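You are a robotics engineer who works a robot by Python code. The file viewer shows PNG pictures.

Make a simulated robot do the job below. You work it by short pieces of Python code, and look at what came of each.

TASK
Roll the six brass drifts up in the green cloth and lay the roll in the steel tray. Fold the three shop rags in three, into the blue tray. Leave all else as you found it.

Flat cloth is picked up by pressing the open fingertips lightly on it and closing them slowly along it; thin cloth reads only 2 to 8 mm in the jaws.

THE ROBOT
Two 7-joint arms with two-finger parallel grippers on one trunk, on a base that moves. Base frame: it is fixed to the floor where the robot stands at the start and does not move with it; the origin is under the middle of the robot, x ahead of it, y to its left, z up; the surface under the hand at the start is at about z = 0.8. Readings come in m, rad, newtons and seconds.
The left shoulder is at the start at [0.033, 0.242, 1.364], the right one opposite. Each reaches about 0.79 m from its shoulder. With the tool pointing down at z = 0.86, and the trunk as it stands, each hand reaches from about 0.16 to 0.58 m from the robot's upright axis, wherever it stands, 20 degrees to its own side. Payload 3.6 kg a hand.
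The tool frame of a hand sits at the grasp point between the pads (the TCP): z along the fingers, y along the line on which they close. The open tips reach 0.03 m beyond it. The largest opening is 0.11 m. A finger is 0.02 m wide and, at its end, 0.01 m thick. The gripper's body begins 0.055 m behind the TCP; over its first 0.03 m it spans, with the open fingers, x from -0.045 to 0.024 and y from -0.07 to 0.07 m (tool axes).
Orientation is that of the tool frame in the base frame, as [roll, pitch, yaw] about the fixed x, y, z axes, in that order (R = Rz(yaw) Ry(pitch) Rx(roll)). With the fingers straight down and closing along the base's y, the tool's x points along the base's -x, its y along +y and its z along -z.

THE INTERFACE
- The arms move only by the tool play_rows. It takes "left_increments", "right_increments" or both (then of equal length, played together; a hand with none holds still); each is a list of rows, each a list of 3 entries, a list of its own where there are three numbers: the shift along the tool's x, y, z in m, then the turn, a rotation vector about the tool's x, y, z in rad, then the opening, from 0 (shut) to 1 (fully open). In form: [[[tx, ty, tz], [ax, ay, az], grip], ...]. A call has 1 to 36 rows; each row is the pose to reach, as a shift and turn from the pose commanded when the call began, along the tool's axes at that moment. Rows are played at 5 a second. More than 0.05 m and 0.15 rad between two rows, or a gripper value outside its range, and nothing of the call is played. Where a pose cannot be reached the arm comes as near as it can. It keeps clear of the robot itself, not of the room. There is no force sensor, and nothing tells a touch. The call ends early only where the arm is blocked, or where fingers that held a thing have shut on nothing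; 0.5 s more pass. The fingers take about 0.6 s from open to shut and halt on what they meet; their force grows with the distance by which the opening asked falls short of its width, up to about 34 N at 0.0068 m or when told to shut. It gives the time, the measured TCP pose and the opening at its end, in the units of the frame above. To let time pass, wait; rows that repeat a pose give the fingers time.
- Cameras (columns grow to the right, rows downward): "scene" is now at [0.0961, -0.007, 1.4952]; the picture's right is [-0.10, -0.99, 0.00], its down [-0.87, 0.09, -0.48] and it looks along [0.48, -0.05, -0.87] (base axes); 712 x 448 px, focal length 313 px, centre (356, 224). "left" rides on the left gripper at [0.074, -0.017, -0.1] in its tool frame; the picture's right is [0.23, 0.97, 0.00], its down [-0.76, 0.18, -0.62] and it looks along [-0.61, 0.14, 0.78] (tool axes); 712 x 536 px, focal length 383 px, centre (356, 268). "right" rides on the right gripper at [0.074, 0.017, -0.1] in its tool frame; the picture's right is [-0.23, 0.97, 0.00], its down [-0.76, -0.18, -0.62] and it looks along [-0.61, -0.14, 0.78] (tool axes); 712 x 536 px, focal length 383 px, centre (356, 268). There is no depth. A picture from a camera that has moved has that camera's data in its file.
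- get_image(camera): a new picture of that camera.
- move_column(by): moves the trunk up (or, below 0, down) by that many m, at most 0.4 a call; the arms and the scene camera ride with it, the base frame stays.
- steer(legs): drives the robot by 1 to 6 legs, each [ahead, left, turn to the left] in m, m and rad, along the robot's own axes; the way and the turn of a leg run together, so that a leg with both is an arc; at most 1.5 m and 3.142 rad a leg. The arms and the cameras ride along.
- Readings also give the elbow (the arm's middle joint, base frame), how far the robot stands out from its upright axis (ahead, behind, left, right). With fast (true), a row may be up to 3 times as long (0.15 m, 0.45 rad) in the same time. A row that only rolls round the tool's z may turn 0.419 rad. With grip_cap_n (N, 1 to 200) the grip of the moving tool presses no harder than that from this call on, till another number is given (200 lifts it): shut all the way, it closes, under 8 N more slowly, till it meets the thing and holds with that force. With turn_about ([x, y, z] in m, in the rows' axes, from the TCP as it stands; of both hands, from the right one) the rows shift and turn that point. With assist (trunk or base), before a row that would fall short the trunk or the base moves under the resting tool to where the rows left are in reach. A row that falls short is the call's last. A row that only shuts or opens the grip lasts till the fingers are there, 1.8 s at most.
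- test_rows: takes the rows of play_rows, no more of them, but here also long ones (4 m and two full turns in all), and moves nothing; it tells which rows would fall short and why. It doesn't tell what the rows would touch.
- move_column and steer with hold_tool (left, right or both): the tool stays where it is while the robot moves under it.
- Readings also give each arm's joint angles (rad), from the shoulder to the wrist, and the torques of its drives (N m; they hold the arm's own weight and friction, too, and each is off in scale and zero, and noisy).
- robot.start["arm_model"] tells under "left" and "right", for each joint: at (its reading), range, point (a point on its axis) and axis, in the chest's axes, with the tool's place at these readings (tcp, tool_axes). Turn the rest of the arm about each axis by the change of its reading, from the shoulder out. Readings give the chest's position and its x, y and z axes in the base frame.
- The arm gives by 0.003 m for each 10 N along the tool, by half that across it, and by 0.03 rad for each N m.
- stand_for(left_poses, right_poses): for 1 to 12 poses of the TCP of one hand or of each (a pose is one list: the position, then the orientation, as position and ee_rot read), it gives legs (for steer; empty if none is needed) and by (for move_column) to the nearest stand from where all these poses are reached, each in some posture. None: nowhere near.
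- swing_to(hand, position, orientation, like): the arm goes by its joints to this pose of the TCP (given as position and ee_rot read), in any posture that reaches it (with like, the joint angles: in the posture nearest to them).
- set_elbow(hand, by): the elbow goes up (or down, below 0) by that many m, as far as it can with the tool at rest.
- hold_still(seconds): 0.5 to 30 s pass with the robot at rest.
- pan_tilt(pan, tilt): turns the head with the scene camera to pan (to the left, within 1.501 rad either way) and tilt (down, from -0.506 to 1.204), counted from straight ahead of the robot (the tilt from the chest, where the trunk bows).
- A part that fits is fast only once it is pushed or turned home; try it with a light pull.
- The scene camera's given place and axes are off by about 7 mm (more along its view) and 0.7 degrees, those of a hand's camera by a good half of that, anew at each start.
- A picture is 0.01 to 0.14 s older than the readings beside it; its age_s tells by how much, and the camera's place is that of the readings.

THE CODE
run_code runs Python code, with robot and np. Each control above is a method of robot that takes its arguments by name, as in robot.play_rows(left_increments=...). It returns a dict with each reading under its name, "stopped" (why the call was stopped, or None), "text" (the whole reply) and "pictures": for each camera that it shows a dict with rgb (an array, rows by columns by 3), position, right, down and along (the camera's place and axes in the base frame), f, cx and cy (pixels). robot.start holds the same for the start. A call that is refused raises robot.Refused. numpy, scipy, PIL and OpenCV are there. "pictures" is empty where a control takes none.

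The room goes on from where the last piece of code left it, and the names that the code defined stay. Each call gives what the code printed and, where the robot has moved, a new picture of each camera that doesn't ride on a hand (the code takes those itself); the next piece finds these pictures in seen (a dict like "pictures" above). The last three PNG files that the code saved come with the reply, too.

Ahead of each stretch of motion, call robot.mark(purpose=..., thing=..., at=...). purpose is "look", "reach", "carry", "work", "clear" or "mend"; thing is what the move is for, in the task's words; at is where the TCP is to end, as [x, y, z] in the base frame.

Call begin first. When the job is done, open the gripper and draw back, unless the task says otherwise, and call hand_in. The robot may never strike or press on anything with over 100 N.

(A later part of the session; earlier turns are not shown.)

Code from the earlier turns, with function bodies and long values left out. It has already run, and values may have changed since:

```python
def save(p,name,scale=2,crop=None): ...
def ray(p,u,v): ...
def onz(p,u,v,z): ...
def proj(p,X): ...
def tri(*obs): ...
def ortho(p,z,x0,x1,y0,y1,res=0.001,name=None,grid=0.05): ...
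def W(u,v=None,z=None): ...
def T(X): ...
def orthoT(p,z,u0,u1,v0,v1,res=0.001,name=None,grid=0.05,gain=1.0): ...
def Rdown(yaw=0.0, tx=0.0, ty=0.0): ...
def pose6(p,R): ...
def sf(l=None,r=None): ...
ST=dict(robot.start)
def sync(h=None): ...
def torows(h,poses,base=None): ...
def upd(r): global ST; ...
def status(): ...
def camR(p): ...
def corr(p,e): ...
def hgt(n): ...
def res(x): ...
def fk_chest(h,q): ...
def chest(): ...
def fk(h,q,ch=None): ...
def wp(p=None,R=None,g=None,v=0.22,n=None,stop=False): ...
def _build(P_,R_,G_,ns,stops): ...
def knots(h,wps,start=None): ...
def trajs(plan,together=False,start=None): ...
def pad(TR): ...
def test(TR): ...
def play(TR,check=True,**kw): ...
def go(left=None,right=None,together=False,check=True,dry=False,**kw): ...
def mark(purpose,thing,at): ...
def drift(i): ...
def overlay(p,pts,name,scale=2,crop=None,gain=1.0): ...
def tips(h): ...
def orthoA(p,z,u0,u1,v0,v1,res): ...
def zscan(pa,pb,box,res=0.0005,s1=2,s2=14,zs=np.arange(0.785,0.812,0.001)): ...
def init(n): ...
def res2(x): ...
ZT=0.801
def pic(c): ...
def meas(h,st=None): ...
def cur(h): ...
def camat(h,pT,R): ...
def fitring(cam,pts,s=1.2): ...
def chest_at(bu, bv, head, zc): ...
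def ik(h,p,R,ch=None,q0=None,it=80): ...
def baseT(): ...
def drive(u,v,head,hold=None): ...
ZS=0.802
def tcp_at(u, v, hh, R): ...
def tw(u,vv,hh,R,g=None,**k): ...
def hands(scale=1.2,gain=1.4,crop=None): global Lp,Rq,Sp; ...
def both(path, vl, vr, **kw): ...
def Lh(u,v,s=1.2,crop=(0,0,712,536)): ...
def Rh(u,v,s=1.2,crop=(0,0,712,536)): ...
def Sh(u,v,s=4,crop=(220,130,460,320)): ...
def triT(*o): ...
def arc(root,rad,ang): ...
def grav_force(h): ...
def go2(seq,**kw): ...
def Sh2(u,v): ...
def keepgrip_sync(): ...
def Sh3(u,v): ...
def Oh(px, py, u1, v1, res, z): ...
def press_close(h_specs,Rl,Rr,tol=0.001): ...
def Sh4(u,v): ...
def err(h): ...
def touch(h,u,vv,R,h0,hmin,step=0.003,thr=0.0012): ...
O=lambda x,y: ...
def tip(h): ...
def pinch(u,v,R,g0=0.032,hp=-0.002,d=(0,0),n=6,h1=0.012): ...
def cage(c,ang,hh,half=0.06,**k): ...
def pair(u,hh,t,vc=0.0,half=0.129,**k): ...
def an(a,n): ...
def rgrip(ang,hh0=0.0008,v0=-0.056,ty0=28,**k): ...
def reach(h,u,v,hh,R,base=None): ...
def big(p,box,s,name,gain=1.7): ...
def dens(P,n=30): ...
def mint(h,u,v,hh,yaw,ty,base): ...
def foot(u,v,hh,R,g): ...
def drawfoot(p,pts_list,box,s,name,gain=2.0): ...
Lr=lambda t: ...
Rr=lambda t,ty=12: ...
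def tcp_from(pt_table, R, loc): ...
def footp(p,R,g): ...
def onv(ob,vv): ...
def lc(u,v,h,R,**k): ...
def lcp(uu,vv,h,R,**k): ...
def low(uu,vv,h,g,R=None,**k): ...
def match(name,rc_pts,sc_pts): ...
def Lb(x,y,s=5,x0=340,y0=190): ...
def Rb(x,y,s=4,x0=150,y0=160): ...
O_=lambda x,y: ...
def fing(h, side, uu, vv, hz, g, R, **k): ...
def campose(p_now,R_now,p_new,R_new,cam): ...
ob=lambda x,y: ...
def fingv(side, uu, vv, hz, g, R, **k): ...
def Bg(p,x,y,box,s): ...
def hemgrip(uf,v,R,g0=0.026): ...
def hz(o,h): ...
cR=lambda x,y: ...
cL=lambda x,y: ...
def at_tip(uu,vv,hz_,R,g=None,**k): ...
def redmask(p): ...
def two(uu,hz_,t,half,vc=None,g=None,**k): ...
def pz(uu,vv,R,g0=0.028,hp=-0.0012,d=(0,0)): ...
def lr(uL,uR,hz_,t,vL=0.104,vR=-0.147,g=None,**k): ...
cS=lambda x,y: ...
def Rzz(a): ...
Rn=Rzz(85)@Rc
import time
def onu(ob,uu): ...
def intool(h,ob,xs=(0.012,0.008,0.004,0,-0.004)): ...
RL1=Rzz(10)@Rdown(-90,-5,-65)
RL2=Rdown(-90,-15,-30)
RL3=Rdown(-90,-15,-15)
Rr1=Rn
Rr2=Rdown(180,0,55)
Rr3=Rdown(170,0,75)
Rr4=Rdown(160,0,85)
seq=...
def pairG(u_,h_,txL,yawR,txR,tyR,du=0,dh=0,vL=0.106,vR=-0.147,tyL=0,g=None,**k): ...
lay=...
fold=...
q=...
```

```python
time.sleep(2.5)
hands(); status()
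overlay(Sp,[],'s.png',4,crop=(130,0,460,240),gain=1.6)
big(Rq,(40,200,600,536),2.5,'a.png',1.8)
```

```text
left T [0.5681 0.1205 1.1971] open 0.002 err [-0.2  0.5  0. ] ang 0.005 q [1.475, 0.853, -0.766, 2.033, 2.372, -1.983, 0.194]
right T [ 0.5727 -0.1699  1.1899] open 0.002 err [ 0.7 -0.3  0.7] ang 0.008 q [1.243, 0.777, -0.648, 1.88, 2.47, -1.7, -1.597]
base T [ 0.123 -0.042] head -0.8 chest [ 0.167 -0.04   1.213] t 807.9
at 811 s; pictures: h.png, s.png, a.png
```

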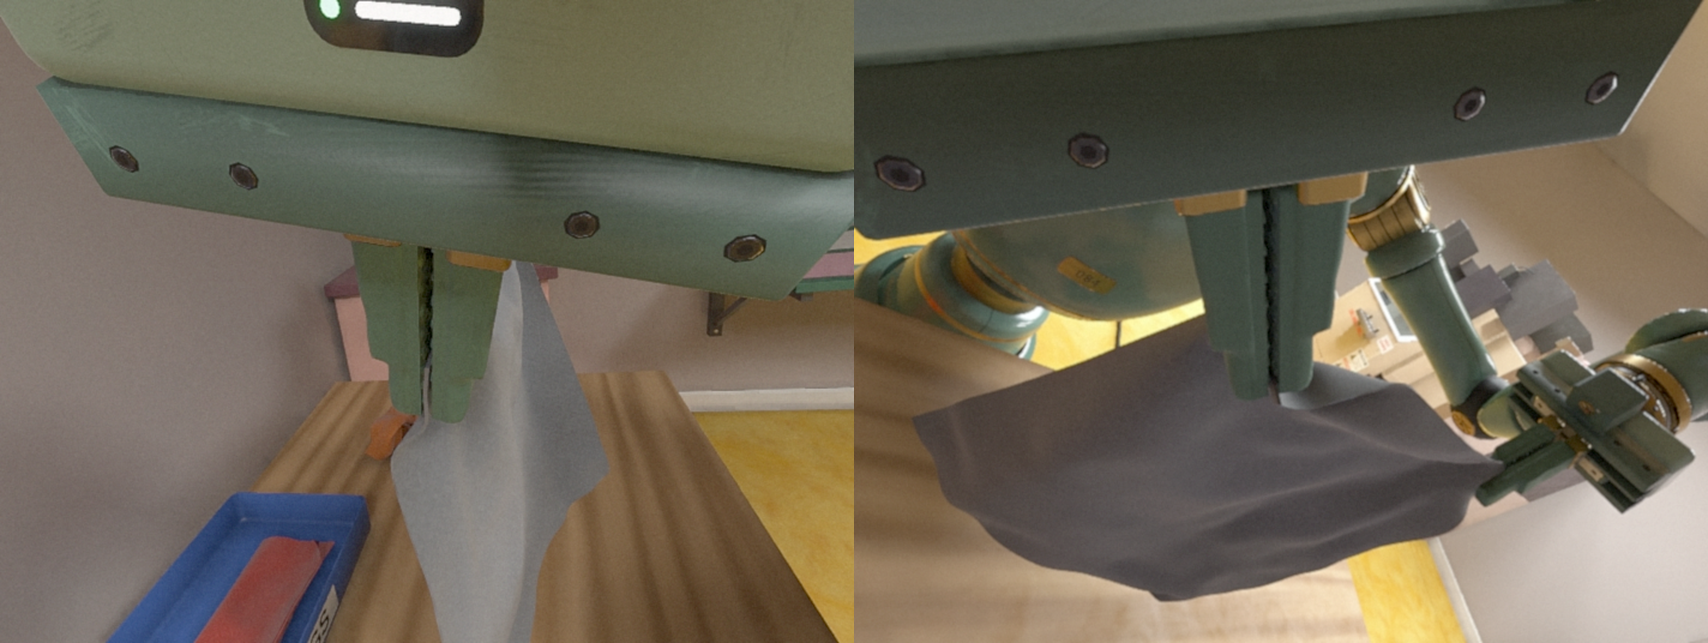

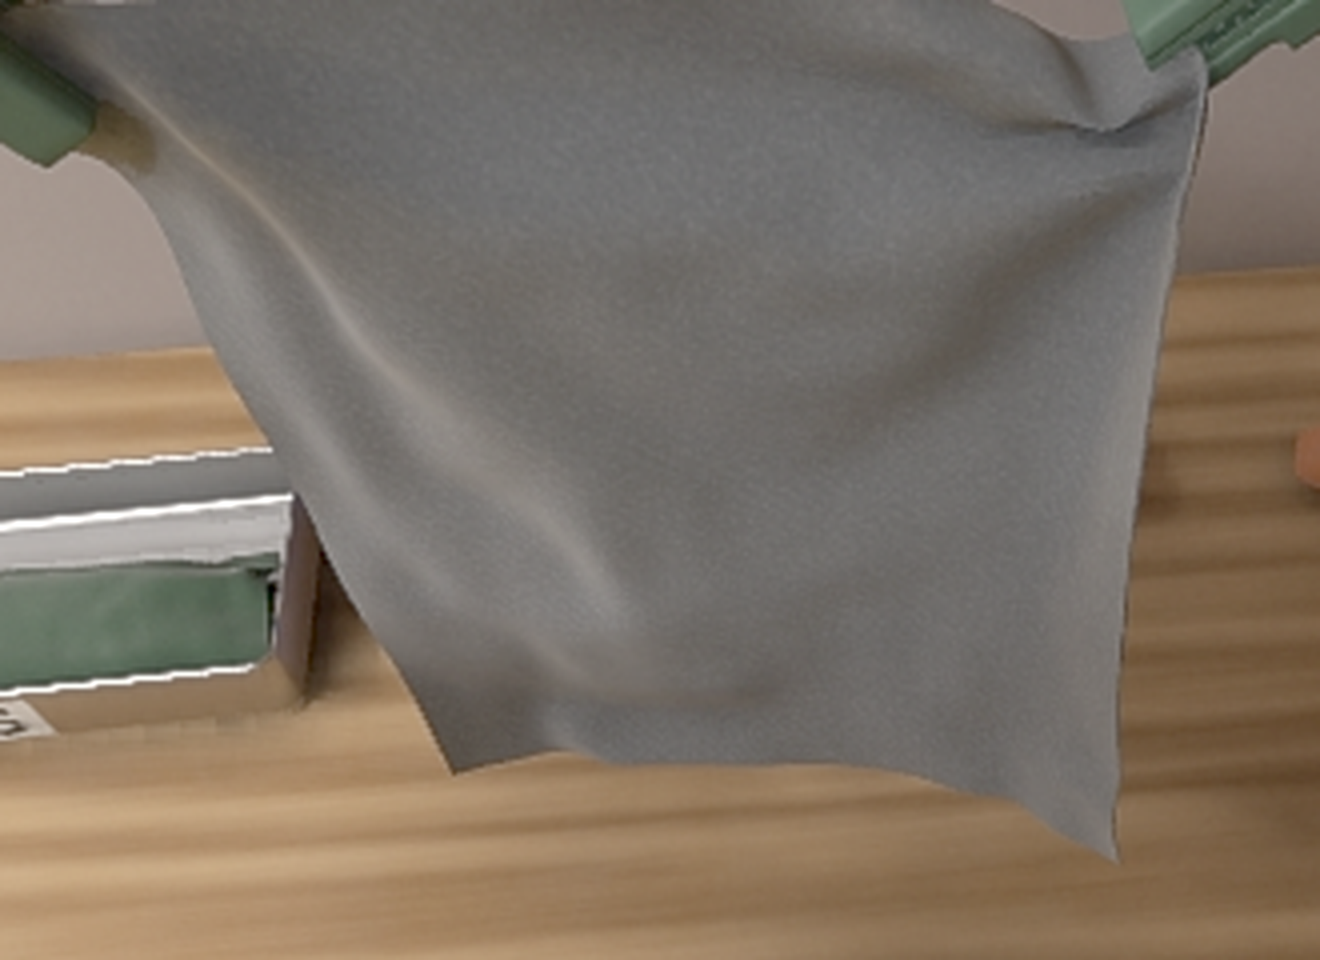

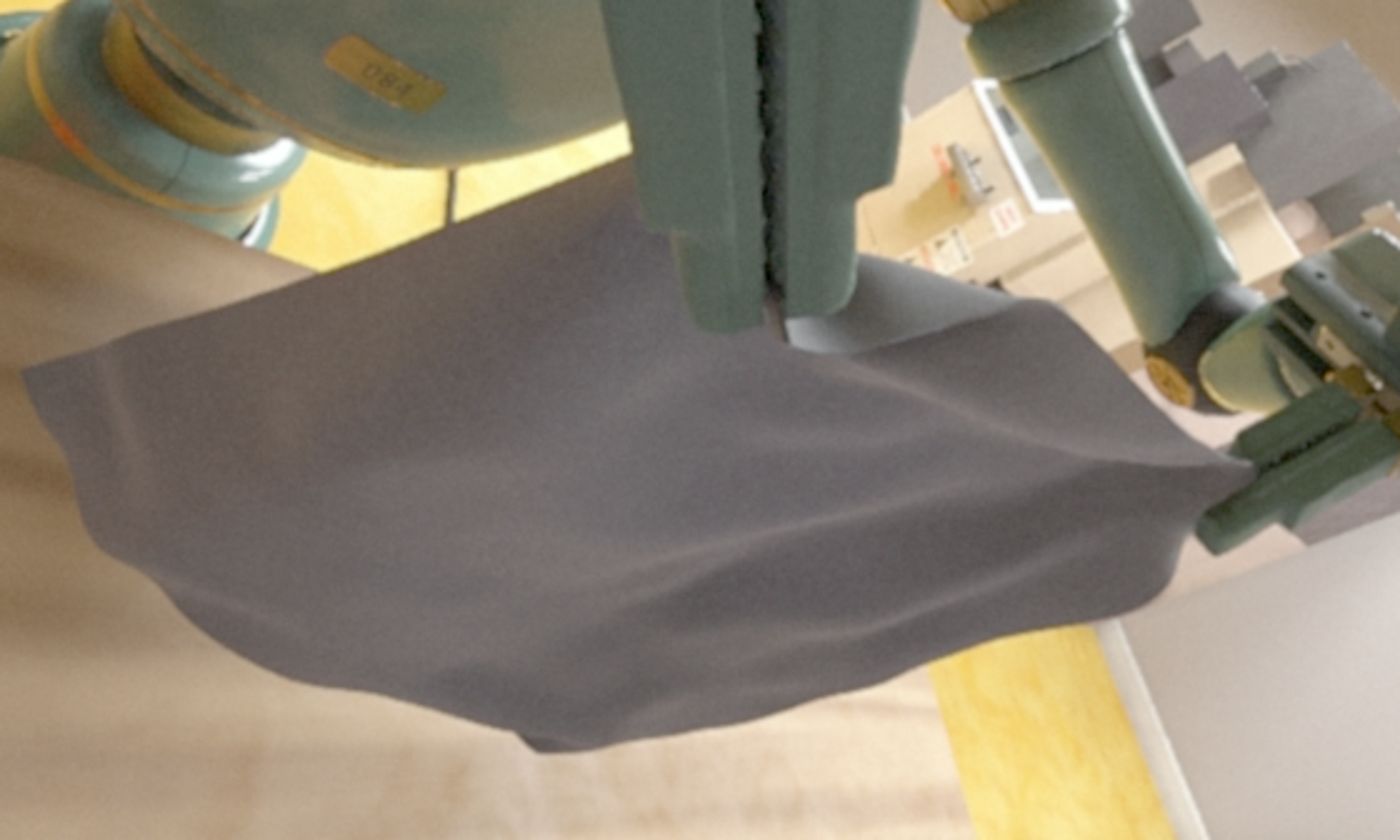

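```python
bx=(40,200,600,536)
sA=(Sp,130+1117/4,862/4); sC=(Sp,130+453/4,774/4)
print('A',triT(Lh(608,470),Bg(Rq,22,372,bx,2.5),sA), triT(Lh(608,470),sA), triT(Bg(Rq,22,372,bx,2.5),sA))
print('C2',triT(Bg(Rq,535,752,bx,2.5),sC))
```

```text
A (array([ 0.4813, -0.1578,  0.1368]), [2.8, 1.6, 1.7]) (array([ 0.4822, -0.1593,  0.1347]), [1.8, 1.6]) (array([ 0.4793, -0.1571,  0.1356]), [0.5, 0.3])
C2 (array([0.5726, 0.0972, 0.0827]), [12.3, 7.0])
at 811 s; pictures: none, as the robot has not moved
```

```python
seq=[pairG(0.64,0.345,-30,205,-16,42,0,0.008,tyL=-17,v=0.12),
     pairG(0.705,0.315,-40,228,-30,30,0,0.010,tyL=-6,vL=0.107,vR=-0.149,v=0.08,stop=True)]
print(ik('right',seq[-1][1]['p'],seq[-1][1]['R'])[:2])
mark('carry','grey rag, lay flat',(0.70,0.107,ZS+0.315))
go2(seq)
time.sleep(1.5)
hands(); status()
overlay(Sp,[],'s.png',4,crop=(150,0,480,240),gain=1.6)
```

```text
(array([ 1.21507769,  0.44130723, -0.56407516,  1.72736836,  1.77287211,
       -1.98856977, -2.61032576]), np.float64(7.218885470508575e-05))
left T [0.6858 0.11   1.14  ] open 0.002 err [-0.  -0.2  0.2] ang 0.002 q [1.368, 0.604, -0.897, 1.941, 1.578, -2.091, 0.126]
right T [ 0.6932 -0.1633  1.1496] open 0.002 err [1.1 0.7 0.1] ang 0.004 q [1.236, 0.478, -0.606, 1.726, 1.78, -1.937, -2.63]
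base T [ 0.123 -0.042] head -0.8 chest [ 0.167 -0.04   1.213] t 813.5
at 816 s; pictures: scene, h.png, s.png
```

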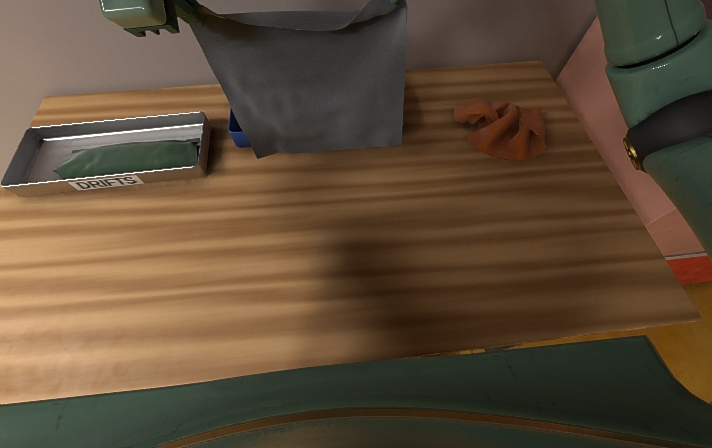

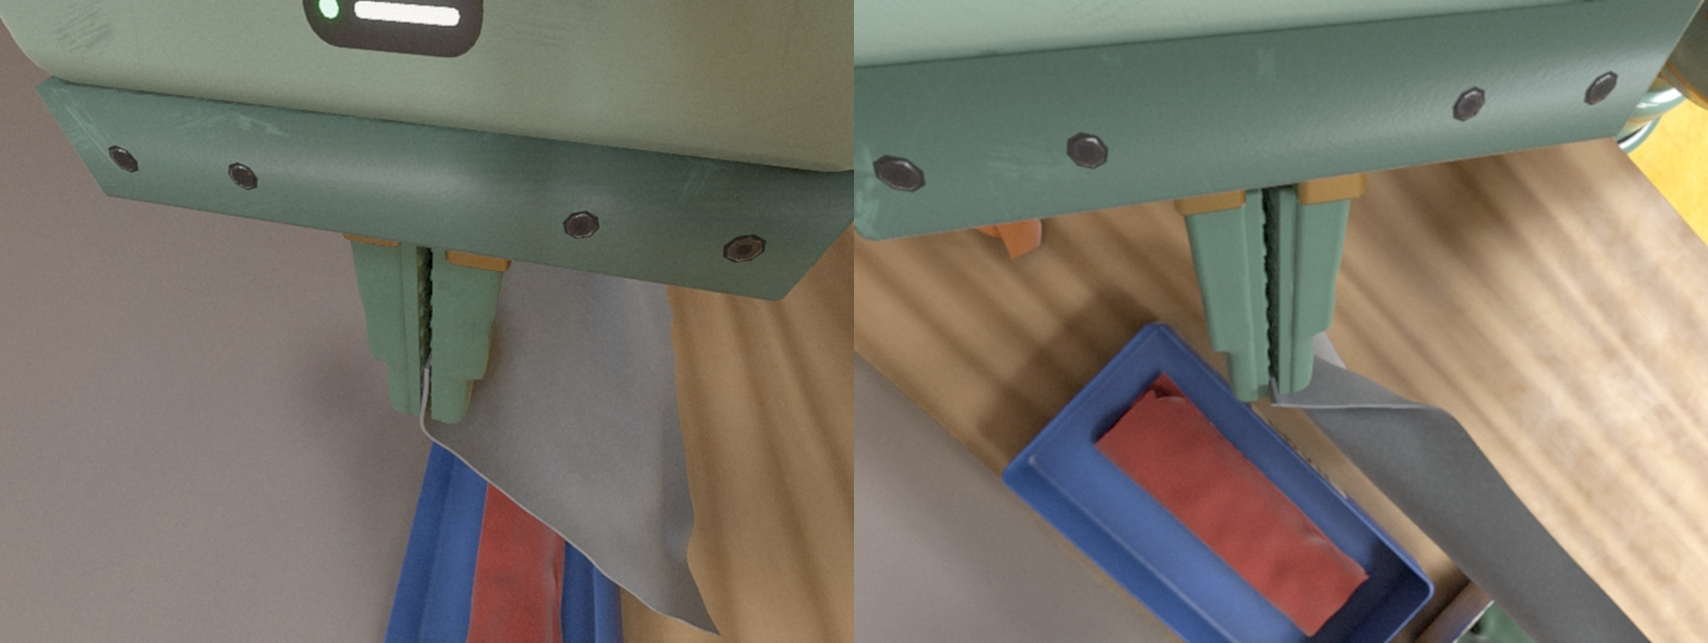

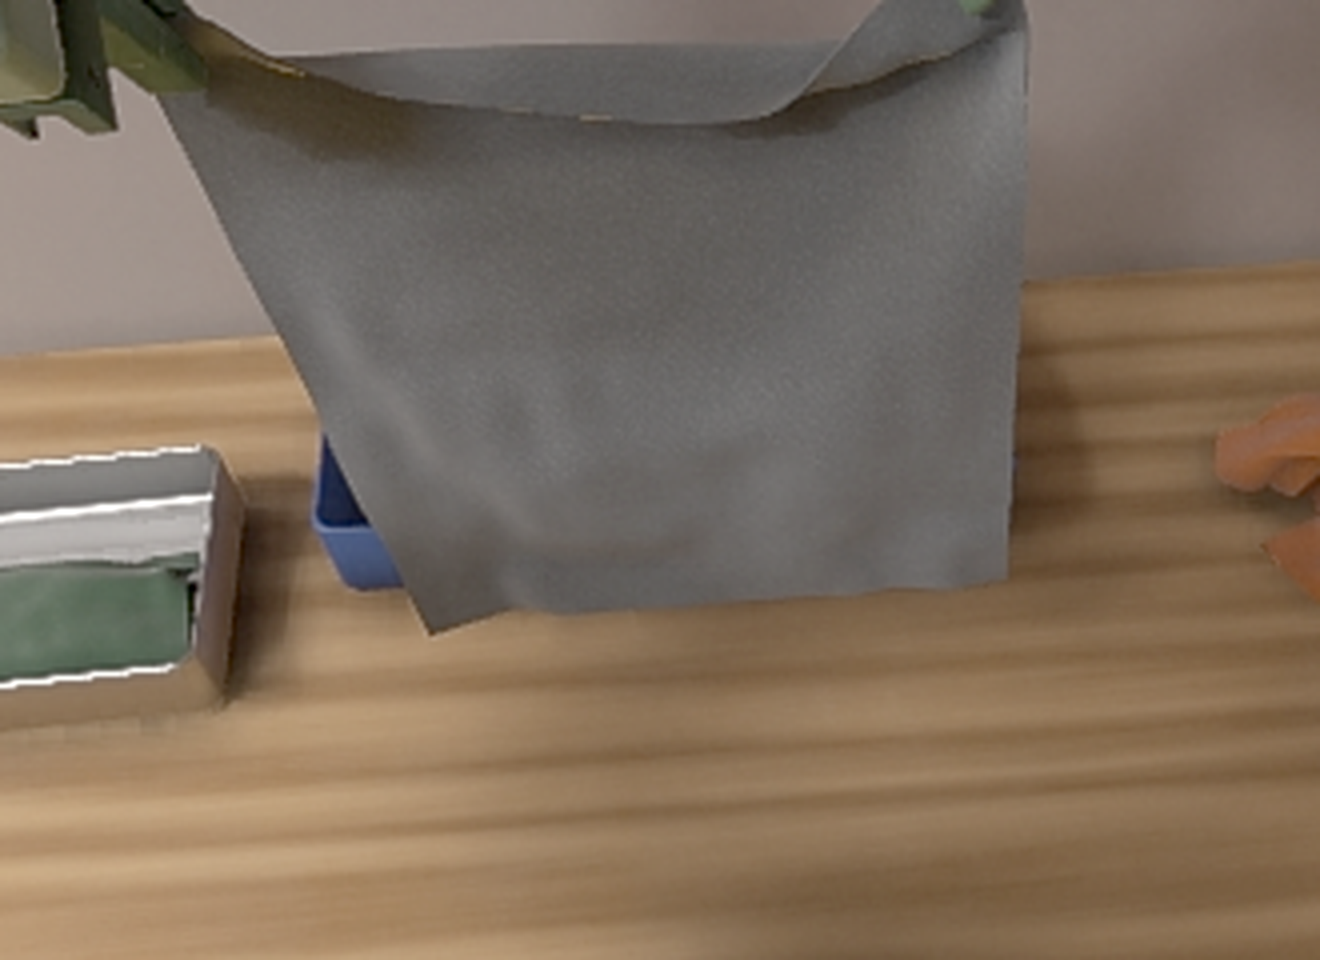

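```python
print('C2',triT(Lh(720,636),(Sp,150+432/4,634/4)))
for h_ in (0.03,0.045,0.06): print(h_,hz((Sp,150+1005/4,577/4),h_),hz((Sp,150+700/4,603/4),h_))
print('top edge sag',triT(Rh(1445,410),(Sp,150+790/4,108/4)))
```

```text
C2 (array([0.6944, 0.0977, 0.0452]), [0.4, 0.1])
0.03 [ 0.7131 -0.2023] [ 0.7131 -0.038 ]
0.045 [ 0.6997 -0.1978] [ 0.6997 -0.0384]
0.06 [ 0.6863 -0.1934] [ 0.6863 -0.0387]
top edge sag (array([ 0.6719, -0.0871,  0.306 ]), [1.3, 0.4])
at 816 s; pictures: none, as the robot has not moved
```

```python
kk=dict(vL=0.119,vR=-0.145)
lay=[pairG(0.70,0.279,-38,230,-30,28,0,0.010,tyL=-3,v=0.09,**kk),
     pairG(0.635,0.243,-32,232,-26,26,-0.002,0.009,v=0.12,**kk),
     pairG(0.55,0.168,-20,235,-17,23,-0.003,0.007,v=0.13,**kk),
     pairG(0.475,0.085,-8,238,-7,20,-0.003,0.006,v=0.12,**kk),
     pairG(0.418,0.037,0,240,0,18,-0.002,0.005,v=0.08,stop=True,**kk)]
q=None
for l_,r_ in lay:
    q,e,_=ik('right',r_['p'],r_['R'],q0=q); print(q.round(2),round(e,4))
mark('carry','grey rag, lay flat',(0.418,0.119,ZS+0.037))
go2(lay)
hands(); status()
orthoT(Sp,ZT+0.002,0.35,0.80,-0.28,0.22,0.0005,'o.png',0.05,1.5)
```

```text
[ 1.16  0.47 -0.63  1.78  1.68 -1.91 -2.66] 0.0
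[ 1.05  0.57 -0.68  2.03  1.73 -1.95 -2.48] 0.0
[ 0.88  0.67 -0.77  2.25  1.7  -1.97 -2.34] 0.0
[ 0.66  0.7  -0.87  2.32  1.59 -1.95 -2.33] 0.0
[ 0.53  0.71 -0.94  2.34  1.52 -1.93 -2.34] 0.0001
left T [0.4175 0.1182 0.8696] open 0.002 err [-0.5 -0.8  0.6] ang 0.006 q [0.88, 0.805, -1.321, 2.36, 1.63, -2.084, 0.592]
right T [ 0.4165 -0.1543  0.8725] open 0.002 err [ 0.5  0.  -0. ] ang 0.003 q [0.531, 0.728, -0.946, 2.337, 1.506, -1.902, -2.361]
base T [ 0.123 -0.042] head -0.8 chest [ 0.166 -0.04   1.214] t 821.1
at 821 s; pictures: scene, h.png, o.png
```

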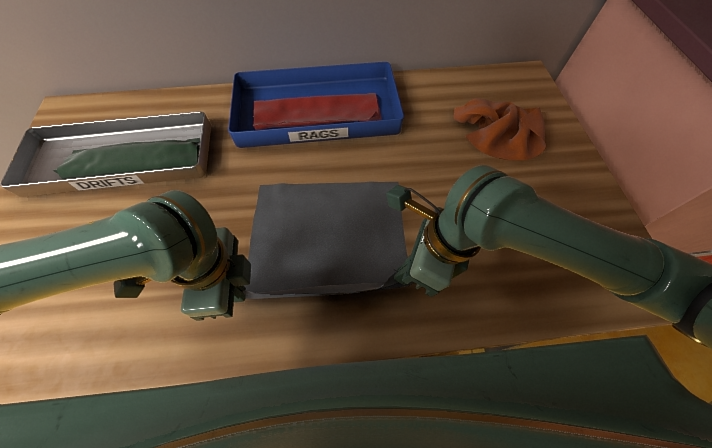

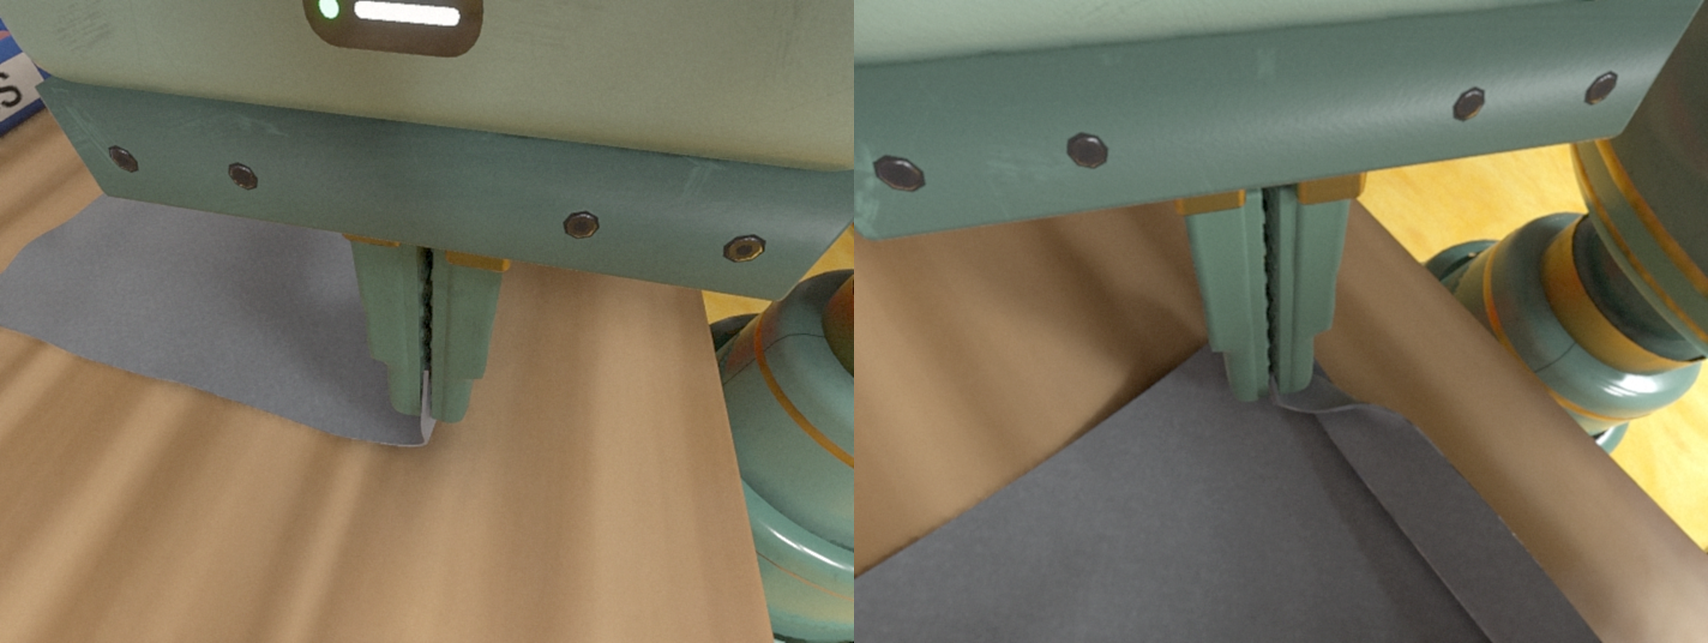

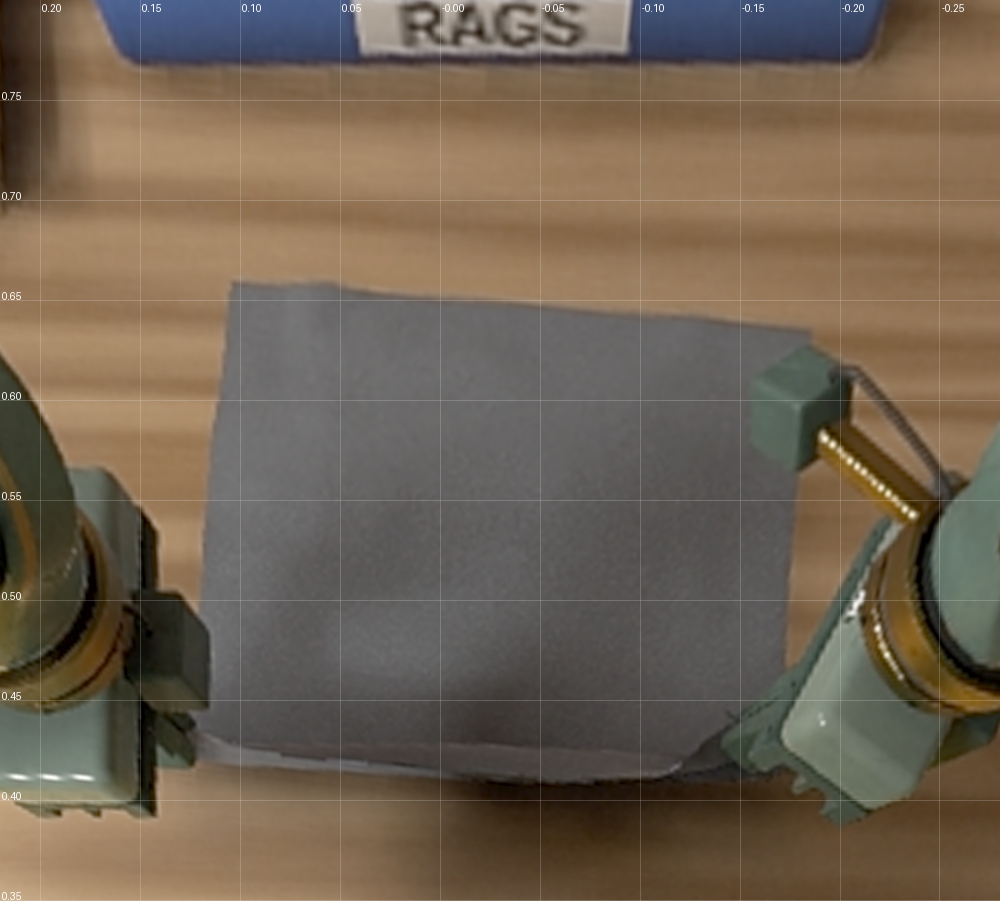

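```python
def LR(l,r,g=None,**k):
    return at_tip(*l[:3],Rdown(*l[3:]),g,**k),at_tip(*r[:3],Rdown(*r[3:]),g,**k)
fold=[LR((0.425,0.117,0.058,-91,4,0),(0.42,-0.145,0.065,230,2,20),v=0.1),
      LR((0.455,0.114,0.078,-92,12,0),(0.448,-0.147,0.085,215,5,24),v=0.1),
      LR((0.507,0.109,0.058,-94,22,0),(0.498,-0.150,0.065,195,8,24),v=0.1),
      LR((0.538,0.106,0.026,-95,30,0),(0.530,-0.152,0.028,178,8,22),v=0.08),
      LR((0.536,0.106,0.011,-95,30,0),(0.528,-0.152,0.013,175,8,20),v=0.05,stop=True)]
mark('work','grey rag, first fold',(0.536,0.106,ZS+0.011))
go2(fold)
hands(); status()
orthoT(Sp,ZT+0.004,0.35,0.80,-0.28,0.22,0.0005,'o.png',0.05,1.5)
```

```text
left T [0.5507 0.1058 0.839 ] open 0.002 err [-0.3 -0.2  0.1] ang 0.004 q [1.082, 0.435, -1.251, 1.33, 2.262, -2.295, 0.056]
right T [ 0.532  -0.1626  0.8433] open 0.002 err [ 0.1 -0.3  0.4] ang 0.005 q [0.761, 0.599, -0.942, 1.784, 1.749, -1.819, -1.574]
base T [ 0.123 -0.042] head -0.8 chest [ 0.166 -0.04   1.213] t 824.7
at 825 s; pictures: scene, h.png, o.png
```

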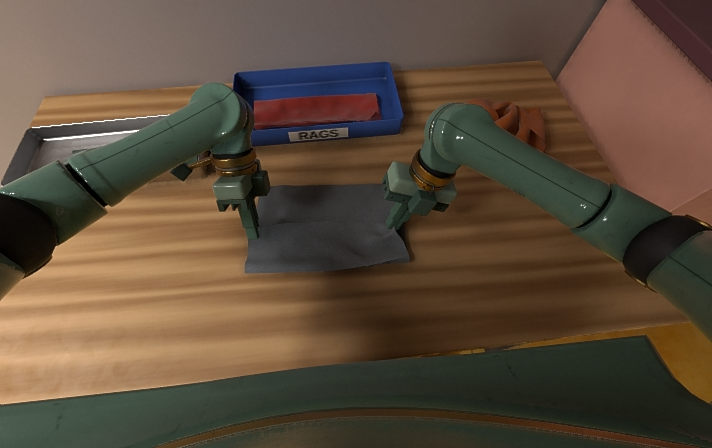

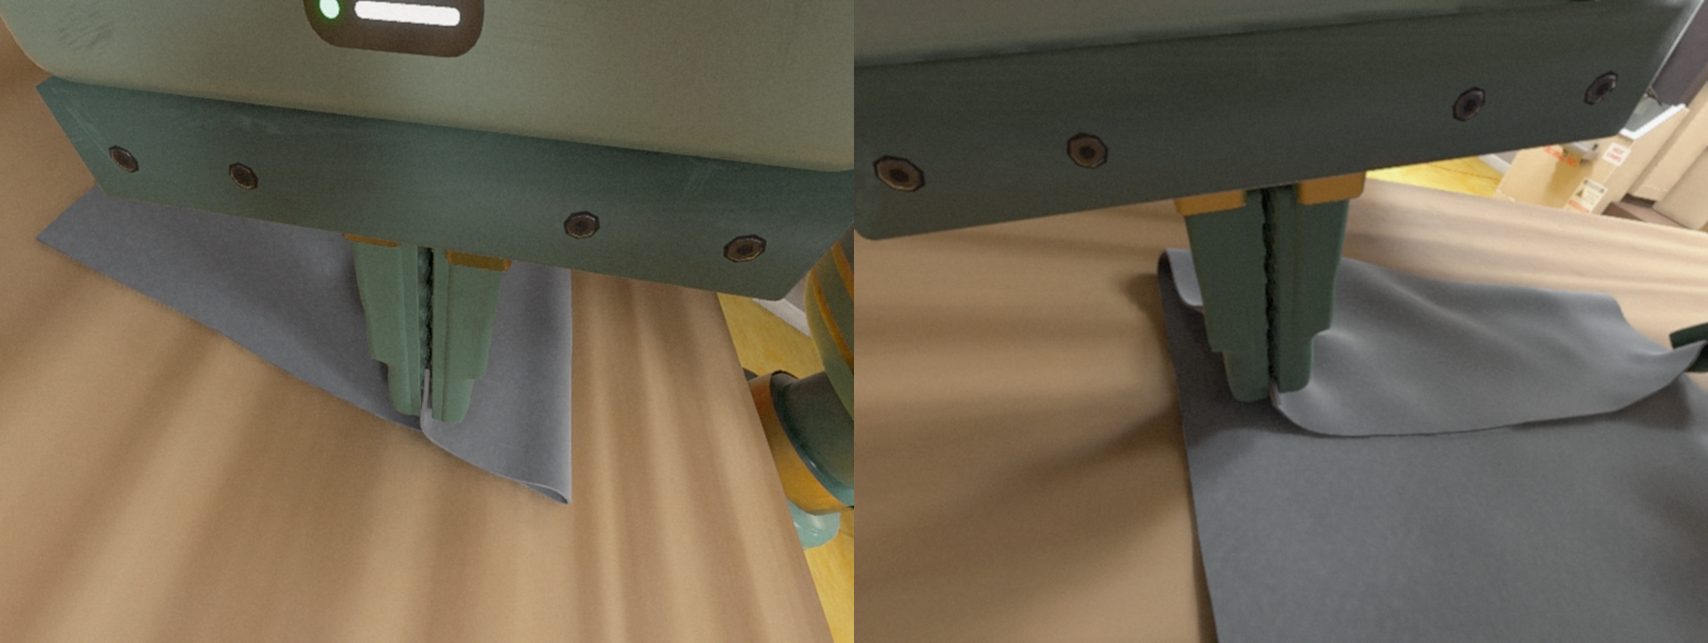

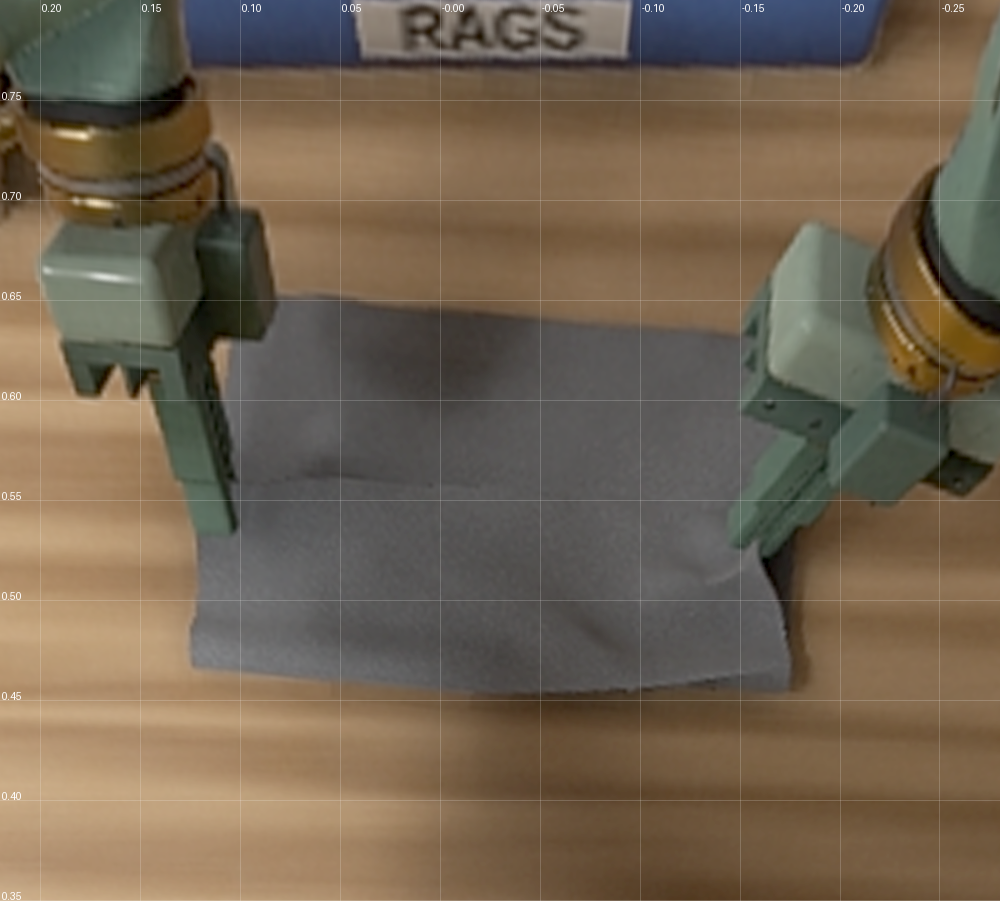

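```python
mark('clear','grey rag, first fold',(0.55,0.106,ZS+0.05))
rel=[LR((0.534,0.106,0.011,-95,30,0),(0.523,-0.156,0.012,175,8,20),n=2),
     LR((0.540,0.106,0.013,-95,30,0),(0.523,-0.161,0.015,175,8,20),0.02,n=3),
     LR((0.565,0.106,0.05,-95,24,0),(0.535,-0.172,0.055,165,8,17),0.026,n=3)]
pre=[LR((0.61,0.10,0.06,-95,12,0),(0.585,-0.168,0.068,120,5,6),0.032,n=5),
     LR((0.644,0.091,0.035,-94.7,3.2,0),(0.622,-0.171,0.035,85.3,3.2,0),0.034,n=5,stop=True)]
go2(rel+pre)
hands(); status()
orthoT(Sp,ZT+0.004,0.35,0.80,-0.28,0.22,0.0005,'o.png',0.05,1.5)
```

```text
left T [0.6451 0.0919 0.8664] open 0.0328 err [-0.6  0.9 -0.5] ang 0.002 q [1.082, 0.386, -1.082, 1.374, 1.723, -2.087, -0.108]
right T [ 0.6241 -0.171   0.8672] open 0.0328 err [ 0.4 -0.   0.3] ang 0.003 q [1.152, 0.431, -1.246, 1.449, 1.766, -1.97, 0.082]
base T [ 0.123 -0.042] head -0.8 chest [ 0.167 -0.04   1.214] t 829.6
at 830 s; pictures: scene, h.png, o.png
```

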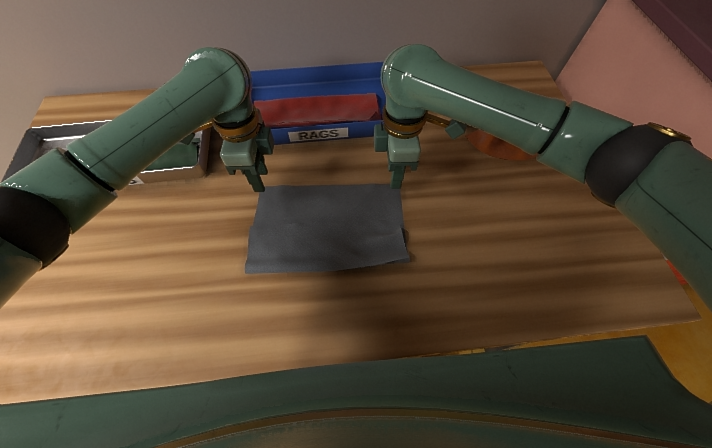

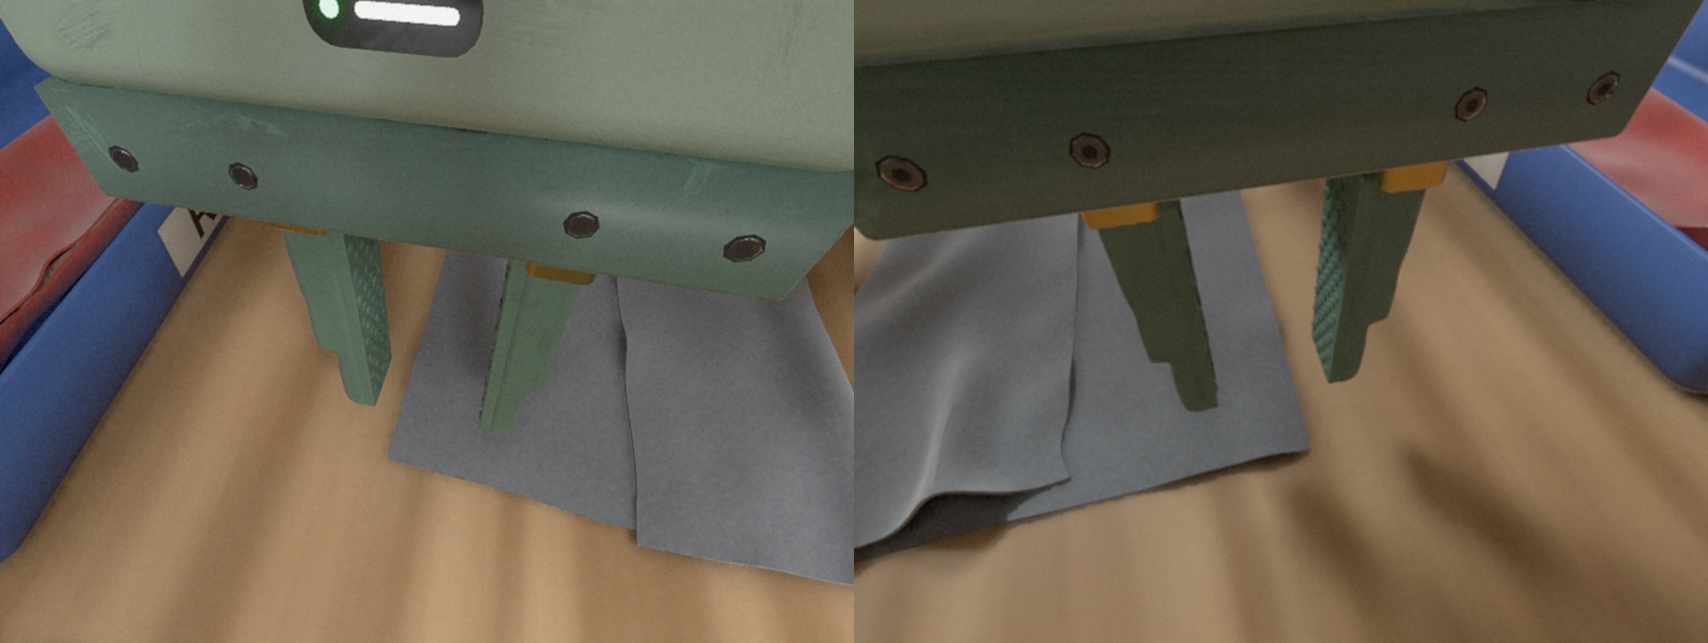

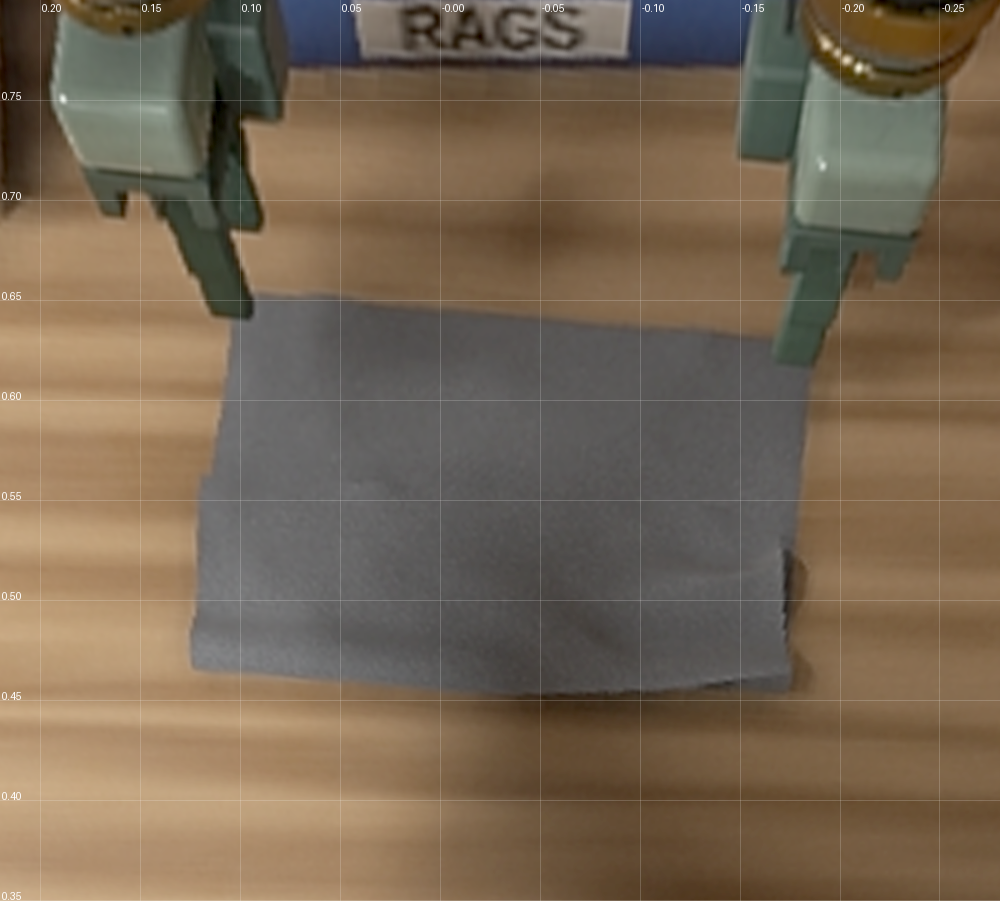

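```python
print('FL',hz(Lh(390,457),0.0015),'edge',hz(Lh(425,325),0.0015),'flapL',hz(Lh(637,543),0.003),hz(Lh(620,300),0.004))
print('FR',hz(Rh(1310,450),0.002),'edge',hz(Rh(1272,310),0.0015),'flapR',hz(Rh(1068,478),0.004),hz(Rh(1078,260),0.004))
```

```text
FL [0.6568 0.1039] edge [0.6532 0.0395] flapL [0.5679 0.1202] [0.5614 0.0083]
FR [ 0.631 -0.187] edge [ 0.6373 -0.1202] flapR [ 0.5473 -0.1697] [ 0.5556 -0.0583]
at 830 s; pictures: none, as the robot has not moved
```

```python
def farpinch(eL,eR,yaw,hL=-0.0015,hR=-0.0005,tilt=3.2):
    e2=np.array([np.cos(np.radians(yaw)),np.sin(np.radians(yaw))])
    cL=np.array(eL)-0.011*e2; cR=np.array(eR)-0.011*e2; fL=cL-0.004*e2; fR=cR-0.004*e2
    A_=(-90+yaw,tilt,0); B_=(90+yaw,tilt,0)
    return [LR((*cL,0.008,*A_),(*cR,0.008,*B_),0.034,n=3),
            LR((*cL,hL,*A_),(*cR,hR,*B_),0.034,n=3,stop=True),
            LR((*fL,hL,*A_),(*fR,hR,*B_),0.004,n=7),
            LR((*fL,hL+0.0005,*A_),(*fR,hR+0.0005,*B_),0,n=2,stop=True)],fL,fR
seq,fL,fR=farpinch((0.656,0.091),(0.632,-0.174),-4.7)
mark('reach','grey rag, far corners',(fL[0],fL[1],ZS+0.03))
go2(seq)
hands(); status()
```

```text
left T [0.6423 0.092  0.8321] open 0.002 err [-0.4 -0.2  1.2] ang 0.006 q [1.026, 0.363, -1.08, 1.311, 1.623, -1.995, -0.201]
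right T [ 0.6191 -0.1717  0.8353] open 0.0074 err [0.3 1.1 3.4] ang 0.002 q [1.094, 0.414, -1.25, 1.403, 1.684, -1.902, 0.021]
base T [ 0.123 -0.042] head -0.8 chest [ 0.166 -0.04   1.214] t 834.9
at 835 s; pictures: scene, h.png
```

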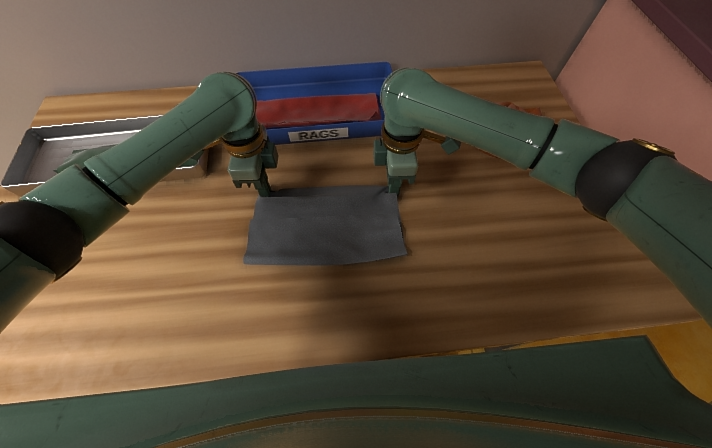

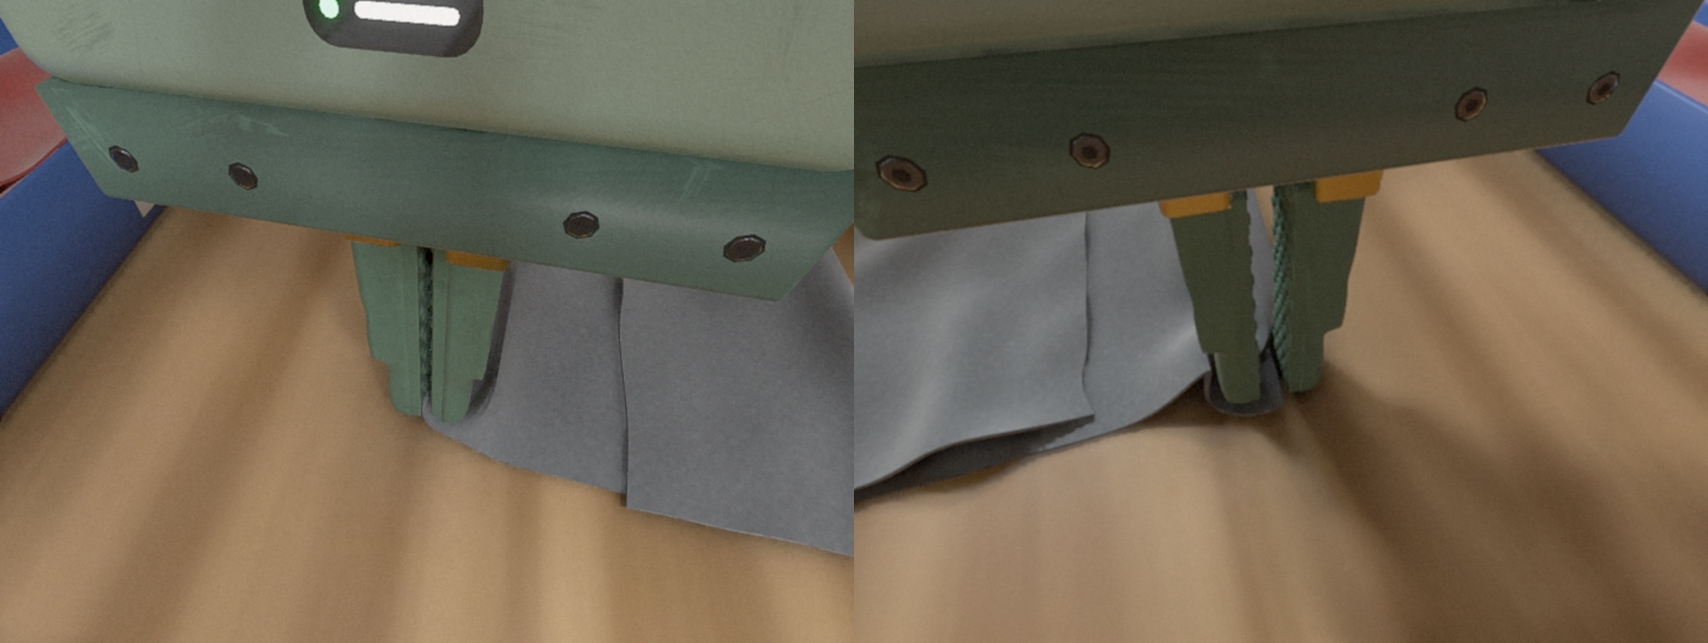

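```python
big(Rq,(250,230,430,380),6,'a.png',2.0)
big(Lp,(300,270,450,400),6,'b.png',1.6)
orthoT(Sp,ZT+0.004,0.40,0.72,-0.25,0.18,0.0004,'o.png',0.05,1.5)
print(ST['text'][:300])
```

```text
clock: 0.0
left_position: [0.3415, 0.4252, 0.9747]
left_ee_rot: [3.138, 0.003, -3.138]
left_opening: 0.11
left_joint angles: [0.161, 1.155, -0.468, 1.845, 1.573, -1.662, 0.951]
left_joint torques: [7.78, 9.41, 6.62, 3.17, -0.09, 0.0, -0.15]
left_elbow: [0.076, 0.5221, 1.2299]
right_position: [0.4781
at 835 s; pictures: a.png, b.png, o.png
```

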